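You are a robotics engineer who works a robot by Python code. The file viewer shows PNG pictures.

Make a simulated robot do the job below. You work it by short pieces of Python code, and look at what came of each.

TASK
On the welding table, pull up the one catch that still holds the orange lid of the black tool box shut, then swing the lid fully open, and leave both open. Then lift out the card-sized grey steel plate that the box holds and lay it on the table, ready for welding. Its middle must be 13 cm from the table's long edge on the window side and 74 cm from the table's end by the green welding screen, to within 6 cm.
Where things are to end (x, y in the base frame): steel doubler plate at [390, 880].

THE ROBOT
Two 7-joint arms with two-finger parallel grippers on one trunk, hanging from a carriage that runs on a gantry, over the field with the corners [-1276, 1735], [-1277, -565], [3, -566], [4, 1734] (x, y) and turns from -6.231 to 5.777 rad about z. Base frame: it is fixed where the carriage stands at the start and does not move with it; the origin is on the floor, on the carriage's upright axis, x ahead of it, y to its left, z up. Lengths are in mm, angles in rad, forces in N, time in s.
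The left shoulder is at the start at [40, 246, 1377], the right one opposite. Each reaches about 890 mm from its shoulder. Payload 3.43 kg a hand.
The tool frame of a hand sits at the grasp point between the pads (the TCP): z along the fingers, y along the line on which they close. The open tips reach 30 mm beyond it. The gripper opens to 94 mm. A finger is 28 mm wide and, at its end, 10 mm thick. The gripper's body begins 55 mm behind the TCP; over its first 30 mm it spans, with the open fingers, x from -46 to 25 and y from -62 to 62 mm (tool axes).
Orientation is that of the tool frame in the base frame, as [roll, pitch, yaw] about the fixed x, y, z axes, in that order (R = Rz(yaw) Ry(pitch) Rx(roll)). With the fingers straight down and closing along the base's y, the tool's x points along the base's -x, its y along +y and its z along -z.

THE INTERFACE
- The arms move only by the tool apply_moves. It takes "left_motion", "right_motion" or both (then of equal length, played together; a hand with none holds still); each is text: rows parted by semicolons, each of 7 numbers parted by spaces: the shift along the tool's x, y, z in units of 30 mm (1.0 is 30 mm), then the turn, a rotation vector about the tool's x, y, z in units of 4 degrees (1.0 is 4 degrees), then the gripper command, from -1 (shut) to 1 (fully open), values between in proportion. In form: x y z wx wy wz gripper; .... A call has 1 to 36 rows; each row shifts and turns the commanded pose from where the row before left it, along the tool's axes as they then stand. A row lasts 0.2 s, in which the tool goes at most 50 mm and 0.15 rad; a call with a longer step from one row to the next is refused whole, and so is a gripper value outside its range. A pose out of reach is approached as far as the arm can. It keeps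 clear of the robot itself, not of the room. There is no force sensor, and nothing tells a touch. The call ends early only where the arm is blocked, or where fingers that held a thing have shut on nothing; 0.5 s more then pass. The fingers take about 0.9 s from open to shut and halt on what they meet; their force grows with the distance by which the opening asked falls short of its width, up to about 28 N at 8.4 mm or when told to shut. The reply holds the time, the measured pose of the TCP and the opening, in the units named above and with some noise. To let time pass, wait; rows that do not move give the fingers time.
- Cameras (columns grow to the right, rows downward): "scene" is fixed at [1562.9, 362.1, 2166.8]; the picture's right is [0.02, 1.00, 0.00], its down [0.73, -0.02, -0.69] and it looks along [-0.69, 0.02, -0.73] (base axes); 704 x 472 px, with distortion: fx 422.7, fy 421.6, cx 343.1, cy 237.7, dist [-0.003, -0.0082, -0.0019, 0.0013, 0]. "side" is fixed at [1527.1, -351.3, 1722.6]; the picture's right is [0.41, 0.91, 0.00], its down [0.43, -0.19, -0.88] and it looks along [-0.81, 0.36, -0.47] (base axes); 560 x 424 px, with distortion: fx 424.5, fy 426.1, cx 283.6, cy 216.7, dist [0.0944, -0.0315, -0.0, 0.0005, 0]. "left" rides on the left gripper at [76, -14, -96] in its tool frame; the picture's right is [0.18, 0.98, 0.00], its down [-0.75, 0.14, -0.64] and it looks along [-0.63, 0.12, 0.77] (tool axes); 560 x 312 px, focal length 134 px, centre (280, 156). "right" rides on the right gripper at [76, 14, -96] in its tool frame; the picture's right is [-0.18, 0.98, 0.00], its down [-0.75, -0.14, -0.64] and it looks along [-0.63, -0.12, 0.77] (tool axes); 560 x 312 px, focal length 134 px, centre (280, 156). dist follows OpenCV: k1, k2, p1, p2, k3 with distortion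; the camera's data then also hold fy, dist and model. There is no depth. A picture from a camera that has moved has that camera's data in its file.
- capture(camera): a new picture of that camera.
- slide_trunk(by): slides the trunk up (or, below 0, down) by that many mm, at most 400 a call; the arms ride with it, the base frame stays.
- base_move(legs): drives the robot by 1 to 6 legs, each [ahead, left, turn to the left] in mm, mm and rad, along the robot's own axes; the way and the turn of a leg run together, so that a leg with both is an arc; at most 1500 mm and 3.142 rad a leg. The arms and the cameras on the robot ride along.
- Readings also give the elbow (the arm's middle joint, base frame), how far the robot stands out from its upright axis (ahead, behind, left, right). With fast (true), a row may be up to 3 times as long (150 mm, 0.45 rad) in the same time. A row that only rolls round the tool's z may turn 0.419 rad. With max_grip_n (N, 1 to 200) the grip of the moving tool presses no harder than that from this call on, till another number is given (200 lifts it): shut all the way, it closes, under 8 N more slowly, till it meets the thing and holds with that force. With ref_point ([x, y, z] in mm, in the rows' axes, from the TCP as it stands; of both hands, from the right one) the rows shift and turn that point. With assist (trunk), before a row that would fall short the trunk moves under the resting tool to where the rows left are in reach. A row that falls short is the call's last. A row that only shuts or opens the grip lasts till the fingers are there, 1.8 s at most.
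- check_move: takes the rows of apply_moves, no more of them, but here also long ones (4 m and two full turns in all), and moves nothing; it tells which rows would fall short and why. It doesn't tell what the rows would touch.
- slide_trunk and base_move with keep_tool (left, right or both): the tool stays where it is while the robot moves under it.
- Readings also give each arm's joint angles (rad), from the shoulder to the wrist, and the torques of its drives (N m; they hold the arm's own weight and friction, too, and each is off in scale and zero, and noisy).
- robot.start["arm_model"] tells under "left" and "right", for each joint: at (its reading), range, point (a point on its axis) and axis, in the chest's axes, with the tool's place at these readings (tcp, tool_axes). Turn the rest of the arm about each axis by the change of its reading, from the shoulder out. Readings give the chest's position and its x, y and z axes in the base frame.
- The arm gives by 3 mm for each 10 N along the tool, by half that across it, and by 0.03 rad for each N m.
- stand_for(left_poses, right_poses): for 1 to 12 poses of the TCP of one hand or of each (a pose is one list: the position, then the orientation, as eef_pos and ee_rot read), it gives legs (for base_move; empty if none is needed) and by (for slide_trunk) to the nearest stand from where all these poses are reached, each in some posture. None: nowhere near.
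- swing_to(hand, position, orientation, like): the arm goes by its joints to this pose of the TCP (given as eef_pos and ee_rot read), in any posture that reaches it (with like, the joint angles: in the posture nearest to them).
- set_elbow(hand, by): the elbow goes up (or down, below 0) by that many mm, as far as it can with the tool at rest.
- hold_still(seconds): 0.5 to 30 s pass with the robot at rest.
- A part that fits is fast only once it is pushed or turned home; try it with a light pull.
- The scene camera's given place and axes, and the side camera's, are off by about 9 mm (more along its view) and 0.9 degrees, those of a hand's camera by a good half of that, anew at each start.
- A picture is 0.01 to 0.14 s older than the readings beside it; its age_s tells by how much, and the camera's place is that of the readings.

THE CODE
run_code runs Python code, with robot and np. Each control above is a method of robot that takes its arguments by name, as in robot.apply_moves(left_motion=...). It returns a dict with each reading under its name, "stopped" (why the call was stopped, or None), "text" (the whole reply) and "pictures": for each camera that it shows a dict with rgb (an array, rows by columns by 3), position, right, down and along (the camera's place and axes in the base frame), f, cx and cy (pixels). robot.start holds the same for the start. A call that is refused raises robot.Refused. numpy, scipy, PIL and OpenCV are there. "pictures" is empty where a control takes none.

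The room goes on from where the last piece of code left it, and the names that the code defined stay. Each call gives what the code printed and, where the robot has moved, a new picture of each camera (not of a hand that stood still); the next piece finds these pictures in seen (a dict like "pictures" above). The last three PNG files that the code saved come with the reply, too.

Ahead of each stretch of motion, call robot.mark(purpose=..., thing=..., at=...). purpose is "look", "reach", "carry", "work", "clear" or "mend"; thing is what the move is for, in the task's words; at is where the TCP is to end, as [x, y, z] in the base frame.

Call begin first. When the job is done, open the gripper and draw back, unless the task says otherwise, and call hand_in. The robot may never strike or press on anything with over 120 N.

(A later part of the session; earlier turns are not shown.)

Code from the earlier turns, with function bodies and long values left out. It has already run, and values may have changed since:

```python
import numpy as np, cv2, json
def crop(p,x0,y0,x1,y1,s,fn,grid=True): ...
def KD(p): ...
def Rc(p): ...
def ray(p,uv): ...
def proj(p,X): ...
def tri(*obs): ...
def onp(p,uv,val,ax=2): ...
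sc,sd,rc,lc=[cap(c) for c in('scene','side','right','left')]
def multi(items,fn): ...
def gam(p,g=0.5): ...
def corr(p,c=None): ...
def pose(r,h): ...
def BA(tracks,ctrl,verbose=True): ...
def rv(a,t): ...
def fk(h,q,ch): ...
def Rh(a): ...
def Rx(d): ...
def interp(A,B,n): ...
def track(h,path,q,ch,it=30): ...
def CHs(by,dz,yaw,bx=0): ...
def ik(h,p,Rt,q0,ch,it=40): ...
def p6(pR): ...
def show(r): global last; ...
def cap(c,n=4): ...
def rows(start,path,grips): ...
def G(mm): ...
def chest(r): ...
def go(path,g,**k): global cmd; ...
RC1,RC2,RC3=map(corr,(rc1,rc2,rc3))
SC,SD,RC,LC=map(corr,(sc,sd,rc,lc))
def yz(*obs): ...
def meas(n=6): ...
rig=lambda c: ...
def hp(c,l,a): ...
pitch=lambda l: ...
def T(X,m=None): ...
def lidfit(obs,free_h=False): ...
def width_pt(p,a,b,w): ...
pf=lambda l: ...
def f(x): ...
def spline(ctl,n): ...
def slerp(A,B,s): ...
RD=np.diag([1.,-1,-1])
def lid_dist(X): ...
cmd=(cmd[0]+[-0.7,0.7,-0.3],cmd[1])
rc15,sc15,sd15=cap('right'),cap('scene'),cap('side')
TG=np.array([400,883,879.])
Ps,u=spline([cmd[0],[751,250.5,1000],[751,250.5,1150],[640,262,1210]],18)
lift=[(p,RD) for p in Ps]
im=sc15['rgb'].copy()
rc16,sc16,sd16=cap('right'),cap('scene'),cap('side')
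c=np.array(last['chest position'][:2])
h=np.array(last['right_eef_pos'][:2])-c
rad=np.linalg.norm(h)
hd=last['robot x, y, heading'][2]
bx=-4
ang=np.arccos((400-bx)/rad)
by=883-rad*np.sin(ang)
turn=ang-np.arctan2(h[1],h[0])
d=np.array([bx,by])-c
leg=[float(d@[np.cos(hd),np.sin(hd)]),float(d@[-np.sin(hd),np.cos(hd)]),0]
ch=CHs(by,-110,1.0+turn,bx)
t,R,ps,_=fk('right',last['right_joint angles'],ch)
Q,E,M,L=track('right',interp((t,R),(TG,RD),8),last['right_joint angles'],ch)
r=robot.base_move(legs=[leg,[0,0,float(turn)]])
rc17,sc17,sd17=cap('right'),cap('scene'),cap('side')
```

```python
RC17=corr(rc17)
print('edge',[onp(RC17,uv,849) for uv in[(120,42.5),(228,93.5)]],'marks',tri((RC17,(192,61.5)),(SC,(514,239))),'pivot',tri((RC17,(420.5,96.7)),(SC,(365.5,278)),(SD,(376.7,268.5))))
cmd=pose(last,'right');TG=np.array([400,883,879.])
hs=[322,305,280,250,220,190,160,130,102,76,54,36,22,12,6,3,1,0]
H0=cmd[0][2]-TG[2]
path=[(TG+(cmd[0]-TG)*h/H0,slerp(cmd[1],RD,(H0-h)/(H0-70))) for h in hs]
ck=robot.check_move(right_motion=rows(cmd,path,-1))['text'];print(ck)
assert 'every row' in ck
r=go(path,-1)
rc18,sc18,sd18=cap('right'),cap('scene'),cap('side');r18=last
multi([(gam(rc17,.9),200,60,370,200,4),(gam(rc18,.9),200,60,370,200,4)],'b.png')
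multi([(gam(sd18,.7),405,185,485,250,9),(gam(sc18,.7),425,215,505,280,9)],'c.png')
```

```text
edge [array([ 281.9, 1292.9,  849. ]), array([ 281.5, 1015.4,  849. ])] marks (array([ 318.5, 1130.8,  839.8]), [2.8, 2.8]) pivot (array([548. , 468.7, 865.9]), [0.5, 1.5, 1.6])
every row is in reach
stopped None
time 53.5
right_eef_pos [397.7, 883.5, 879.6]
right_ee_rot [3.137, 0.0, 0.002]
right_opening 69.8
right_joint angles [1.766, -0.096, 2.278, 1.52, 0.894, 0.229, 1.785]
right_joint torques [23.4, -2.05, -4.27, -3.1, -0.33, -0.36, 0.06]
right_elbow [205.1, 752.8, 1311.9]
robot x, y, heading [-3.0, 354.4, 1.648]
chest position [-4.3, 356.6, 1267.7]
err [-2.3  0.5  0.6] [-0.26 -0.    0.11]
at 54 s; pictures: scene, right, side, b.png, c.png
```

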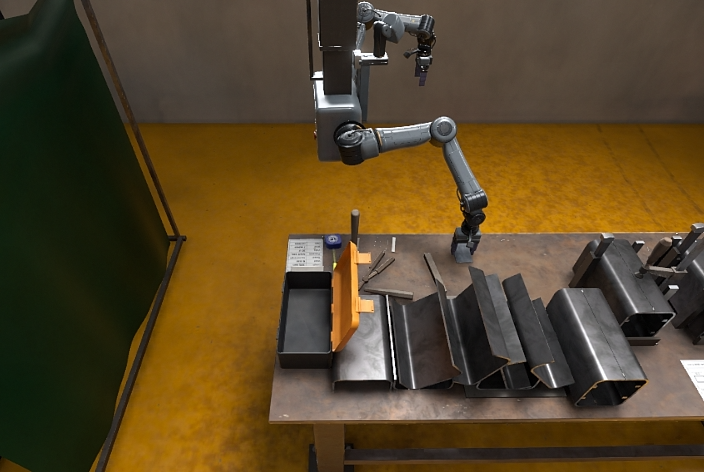

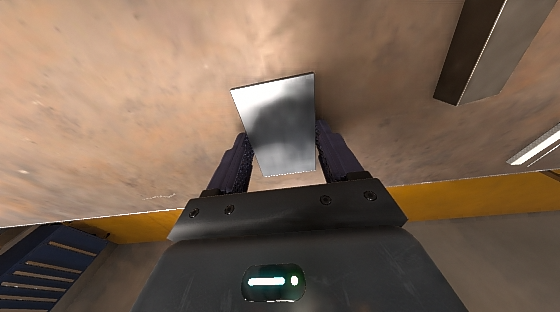

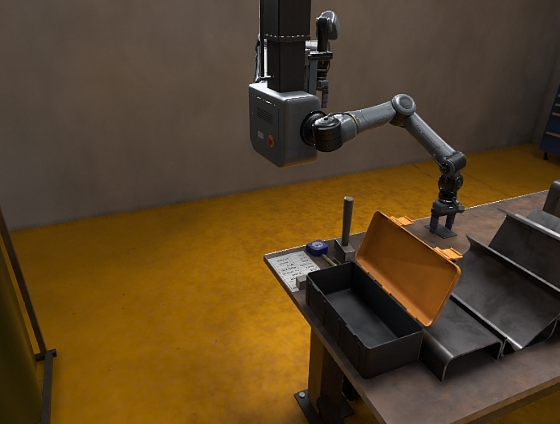

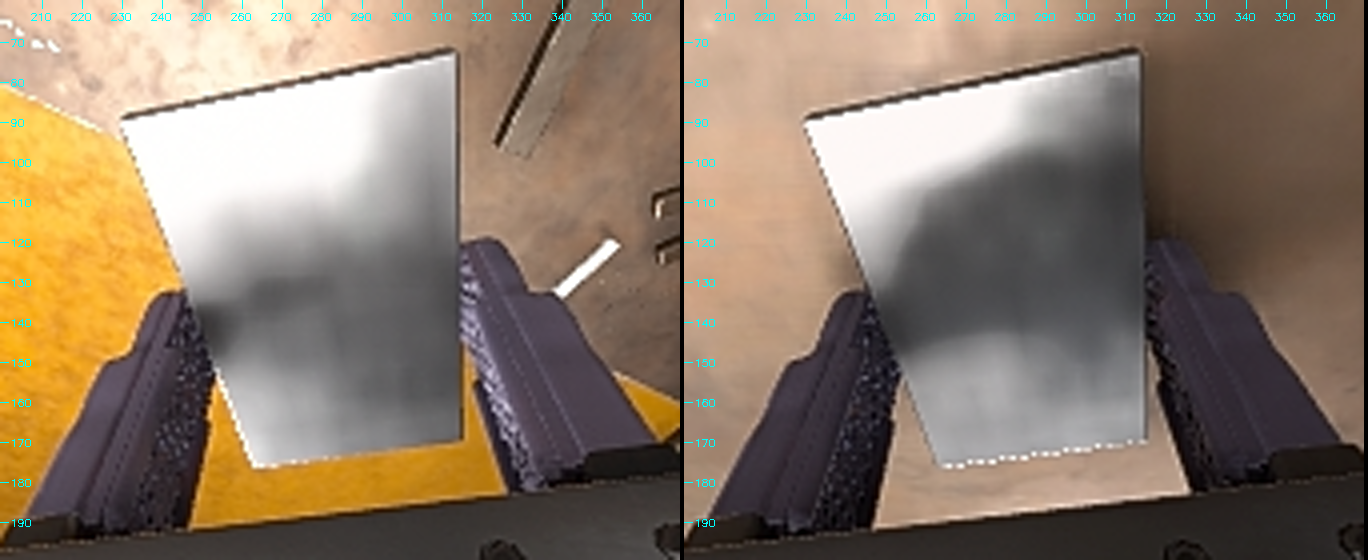

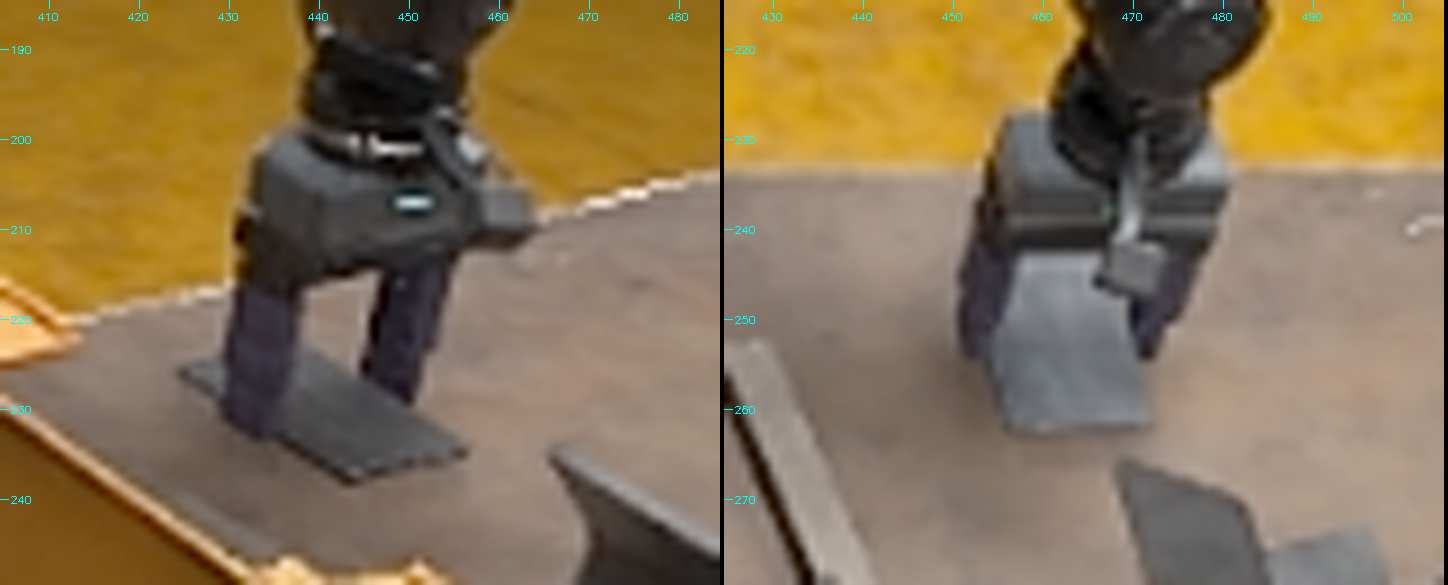

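```python
RC18=corr(rc18)
# photometric check of table height between the two hand pictures
xs,ys=np.meshgrid(np.arange(330,480,1.),np.arange(960,1130,1.))
def warp(p,z):
    uv=proj(p,np.c_[xs.ravel(),ys.ravel(),np.full(xs.size,z)]).astype(np.float32)
    g=cv2.remap(p['rgb'].mean(2).astype(np.float32),uv[:,0].reshape(xs.shape),uv[:,1].reshape(xs.shape),cv2.INTER_LINEAR,borderValue=np.nan)
    return cv2.GaussianBlur(g,(0,0),2)-cv2.GaussianBlur(g,(0,0),6)
for z in range(840,860,2):
    a,b=warp(RC17,z),warp(RC18,z);k=np.isfinite(a+b);print(z,k.sum(),np.corrcoef(a[k],b[k])[0,1].round(2))
print('bar foot',tri((RC17,(323.5,95)),(RC18,(433,97.5))))
```

```text
840 21564 0.05
842 21483 0.05
844 21426 0.04
846 21426 0.03
848 21344 0.02
850 21286 0.01
852 21244 0.02
854 21203 0.02
856 21144 0.05
858 21060 0.05
bar foot (array([413.6, 737.4, 845.4]), [0.2, 0.2])
at 54 s; pictures: none, as the robot has not moved
```

```python
p0=cmd[0]-[0,0,1.5]
r=go([(p0,RD)],-1)
robot.mark(purpose='clear',thing='grey steel plate',at=[400,883,1070])
r=go([(p0,RD)]+[(p0+[0,0,h],RD) for h in(6,20,45,78,112,146,175,192)],[G(86)]+[1]*8)
rc19,sc19,sd19=cap('right'),cap('scene'),cap('side');r19=last
crop(gam(rc19,.9),190,0,400,160,5,'a.png')
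multi([(gam(sc,.8),260,200,520,400,3),(gam(sc19,.8),260,200,520,400,3)],'b.png')
crop(gam(sd19,.7),255,180,500,390,5,'c.png')
```

```text
stopped None
time 54.2
right_eef_pos [397.9, 883.7, 879.6]
right_ee_rot [3.137, 0.0, 0.002]
right_opening 69.8
right_joint angles [1.752, -0.108, 2.253, 1.515, 0.92, 0.218, 1.803]
right_joint torques [21.33, -1.3, -3.4, -2.51, -0.42, -0.9, 0.0]
right_elbow [199.5, 751.8, 1307.0]
robot x, y, heading [-3.0, 354.4, 1.648]
chest position [-2.5, 357.3, 1265.5]
err [-2.1  0.7  2.1] [-0.26 -0.    0.11]
stopped None
time 56.8
right_eef_pos [397.7, 883.0, 1071.6]
right_ee_rot [-3.141, 0.001, 0.0]
right_opening 94.1
right_joint angles [2.1, -0.202, 2.082, 1.656, 1.133, 0.482, 1.792]
right_joint torques [21.77, -2.02, -4.25, -5.54, -0.13, -0.24, 0.1]
right_elbow [172.8, 710.8, 1421.5]
robot x, y, heading [-3.0, 354.4, 1.648]
chest position [-2.6, 357.3, 1265.4]
err [-2.3  0.   2.1] [ 0.03  0.06 -0.  ]
at 57 s; pictures: scene, right, side, a.png, b.png, c.png
```

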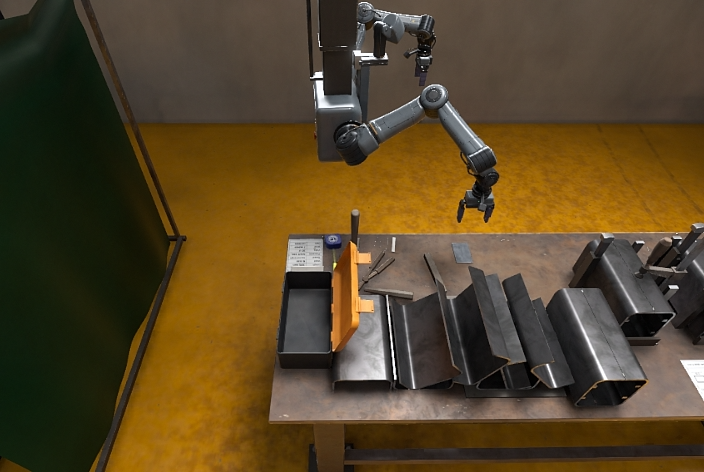

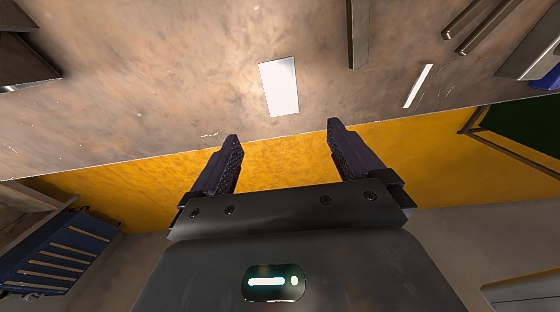

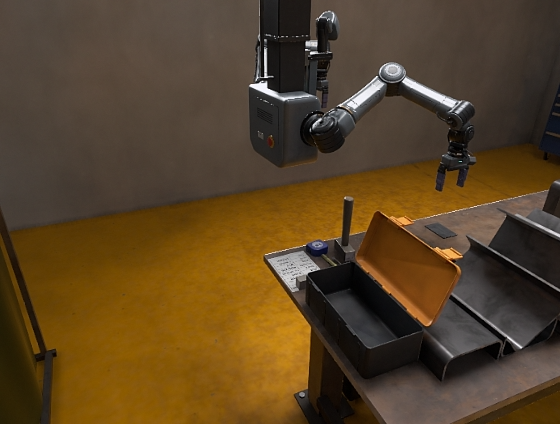

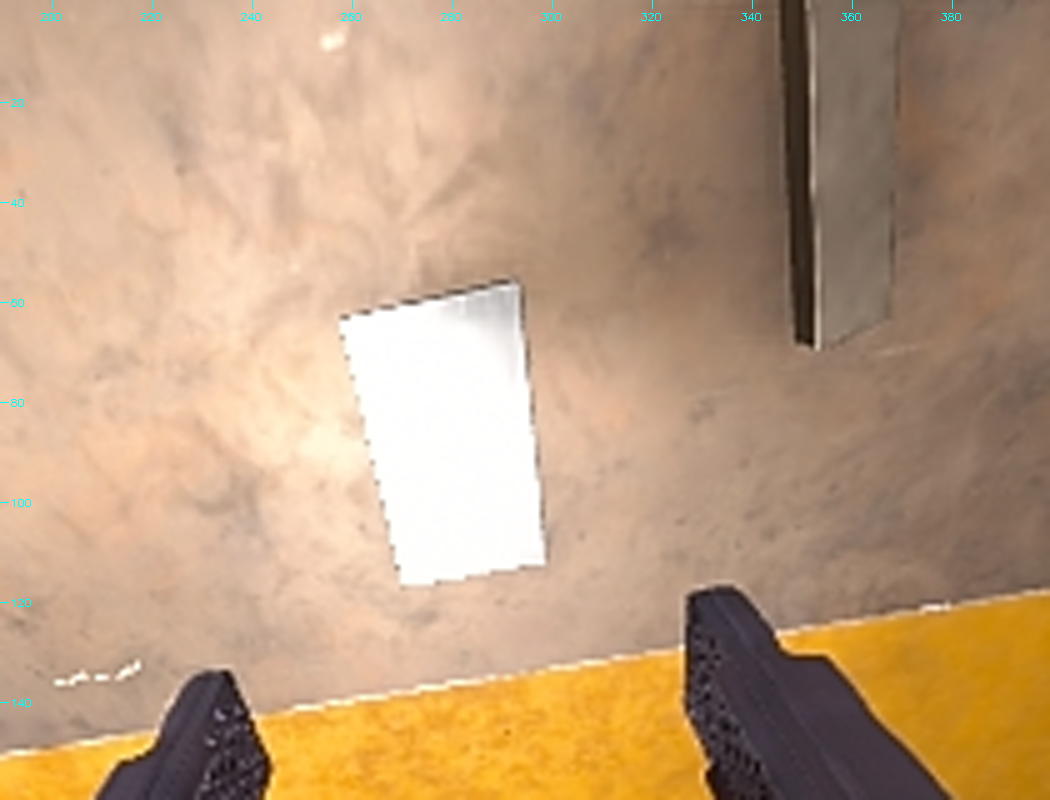

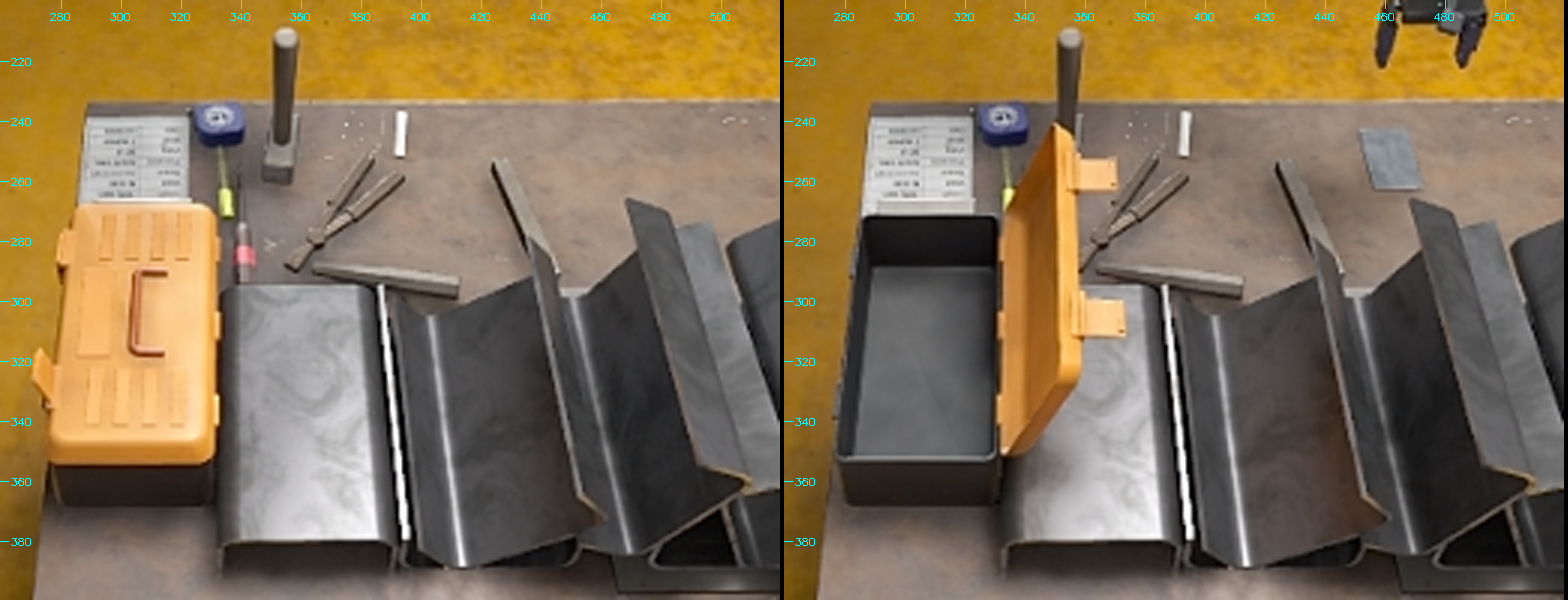

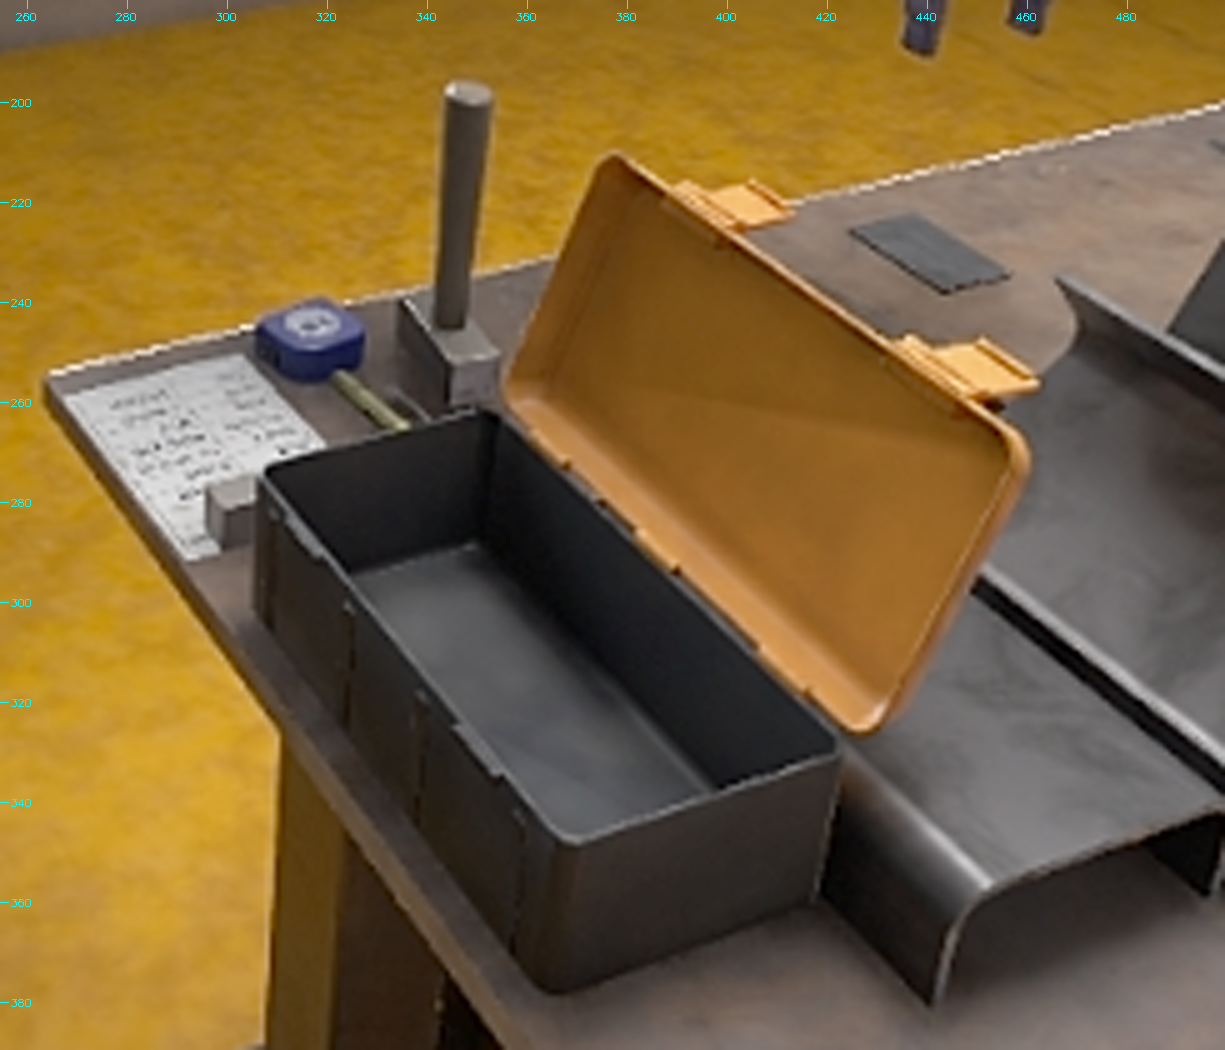

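```python
RC19=corr(rc19)
X=np.array([onp(RC19,uv,854) for uv in[(257.3,63.3),(293.3,56),(298.7,112),(269.8,116.7)]]).mean(0)
print('plate',X,'from long edge',X[0]-onp(RC19,(280,136.3),850)[0],'from end',X[1]-146.5)
x=lidfit([('open catch tip far',SD,(462.7,256.7)),('open catch tip near',SD,(451,247)),('open catch tip far',SC,(373.5,311.7)),('open catch tip near',SC,(373,299.5))],True)
```

```text
plate [400.15 884.35 854.  ] from long edge 116.45000000000005 from end 737.85
fit [109.46   2.26   0.49   1.55] [-0.09 -1.08 -0.4   0.86  0.14 -0.16  0.11  0.62  0.45  0.1   0.31]
at 57 s; pictures: none, as the robot has not moved
```

Request:
hand_in()

```text
Handed in.
```

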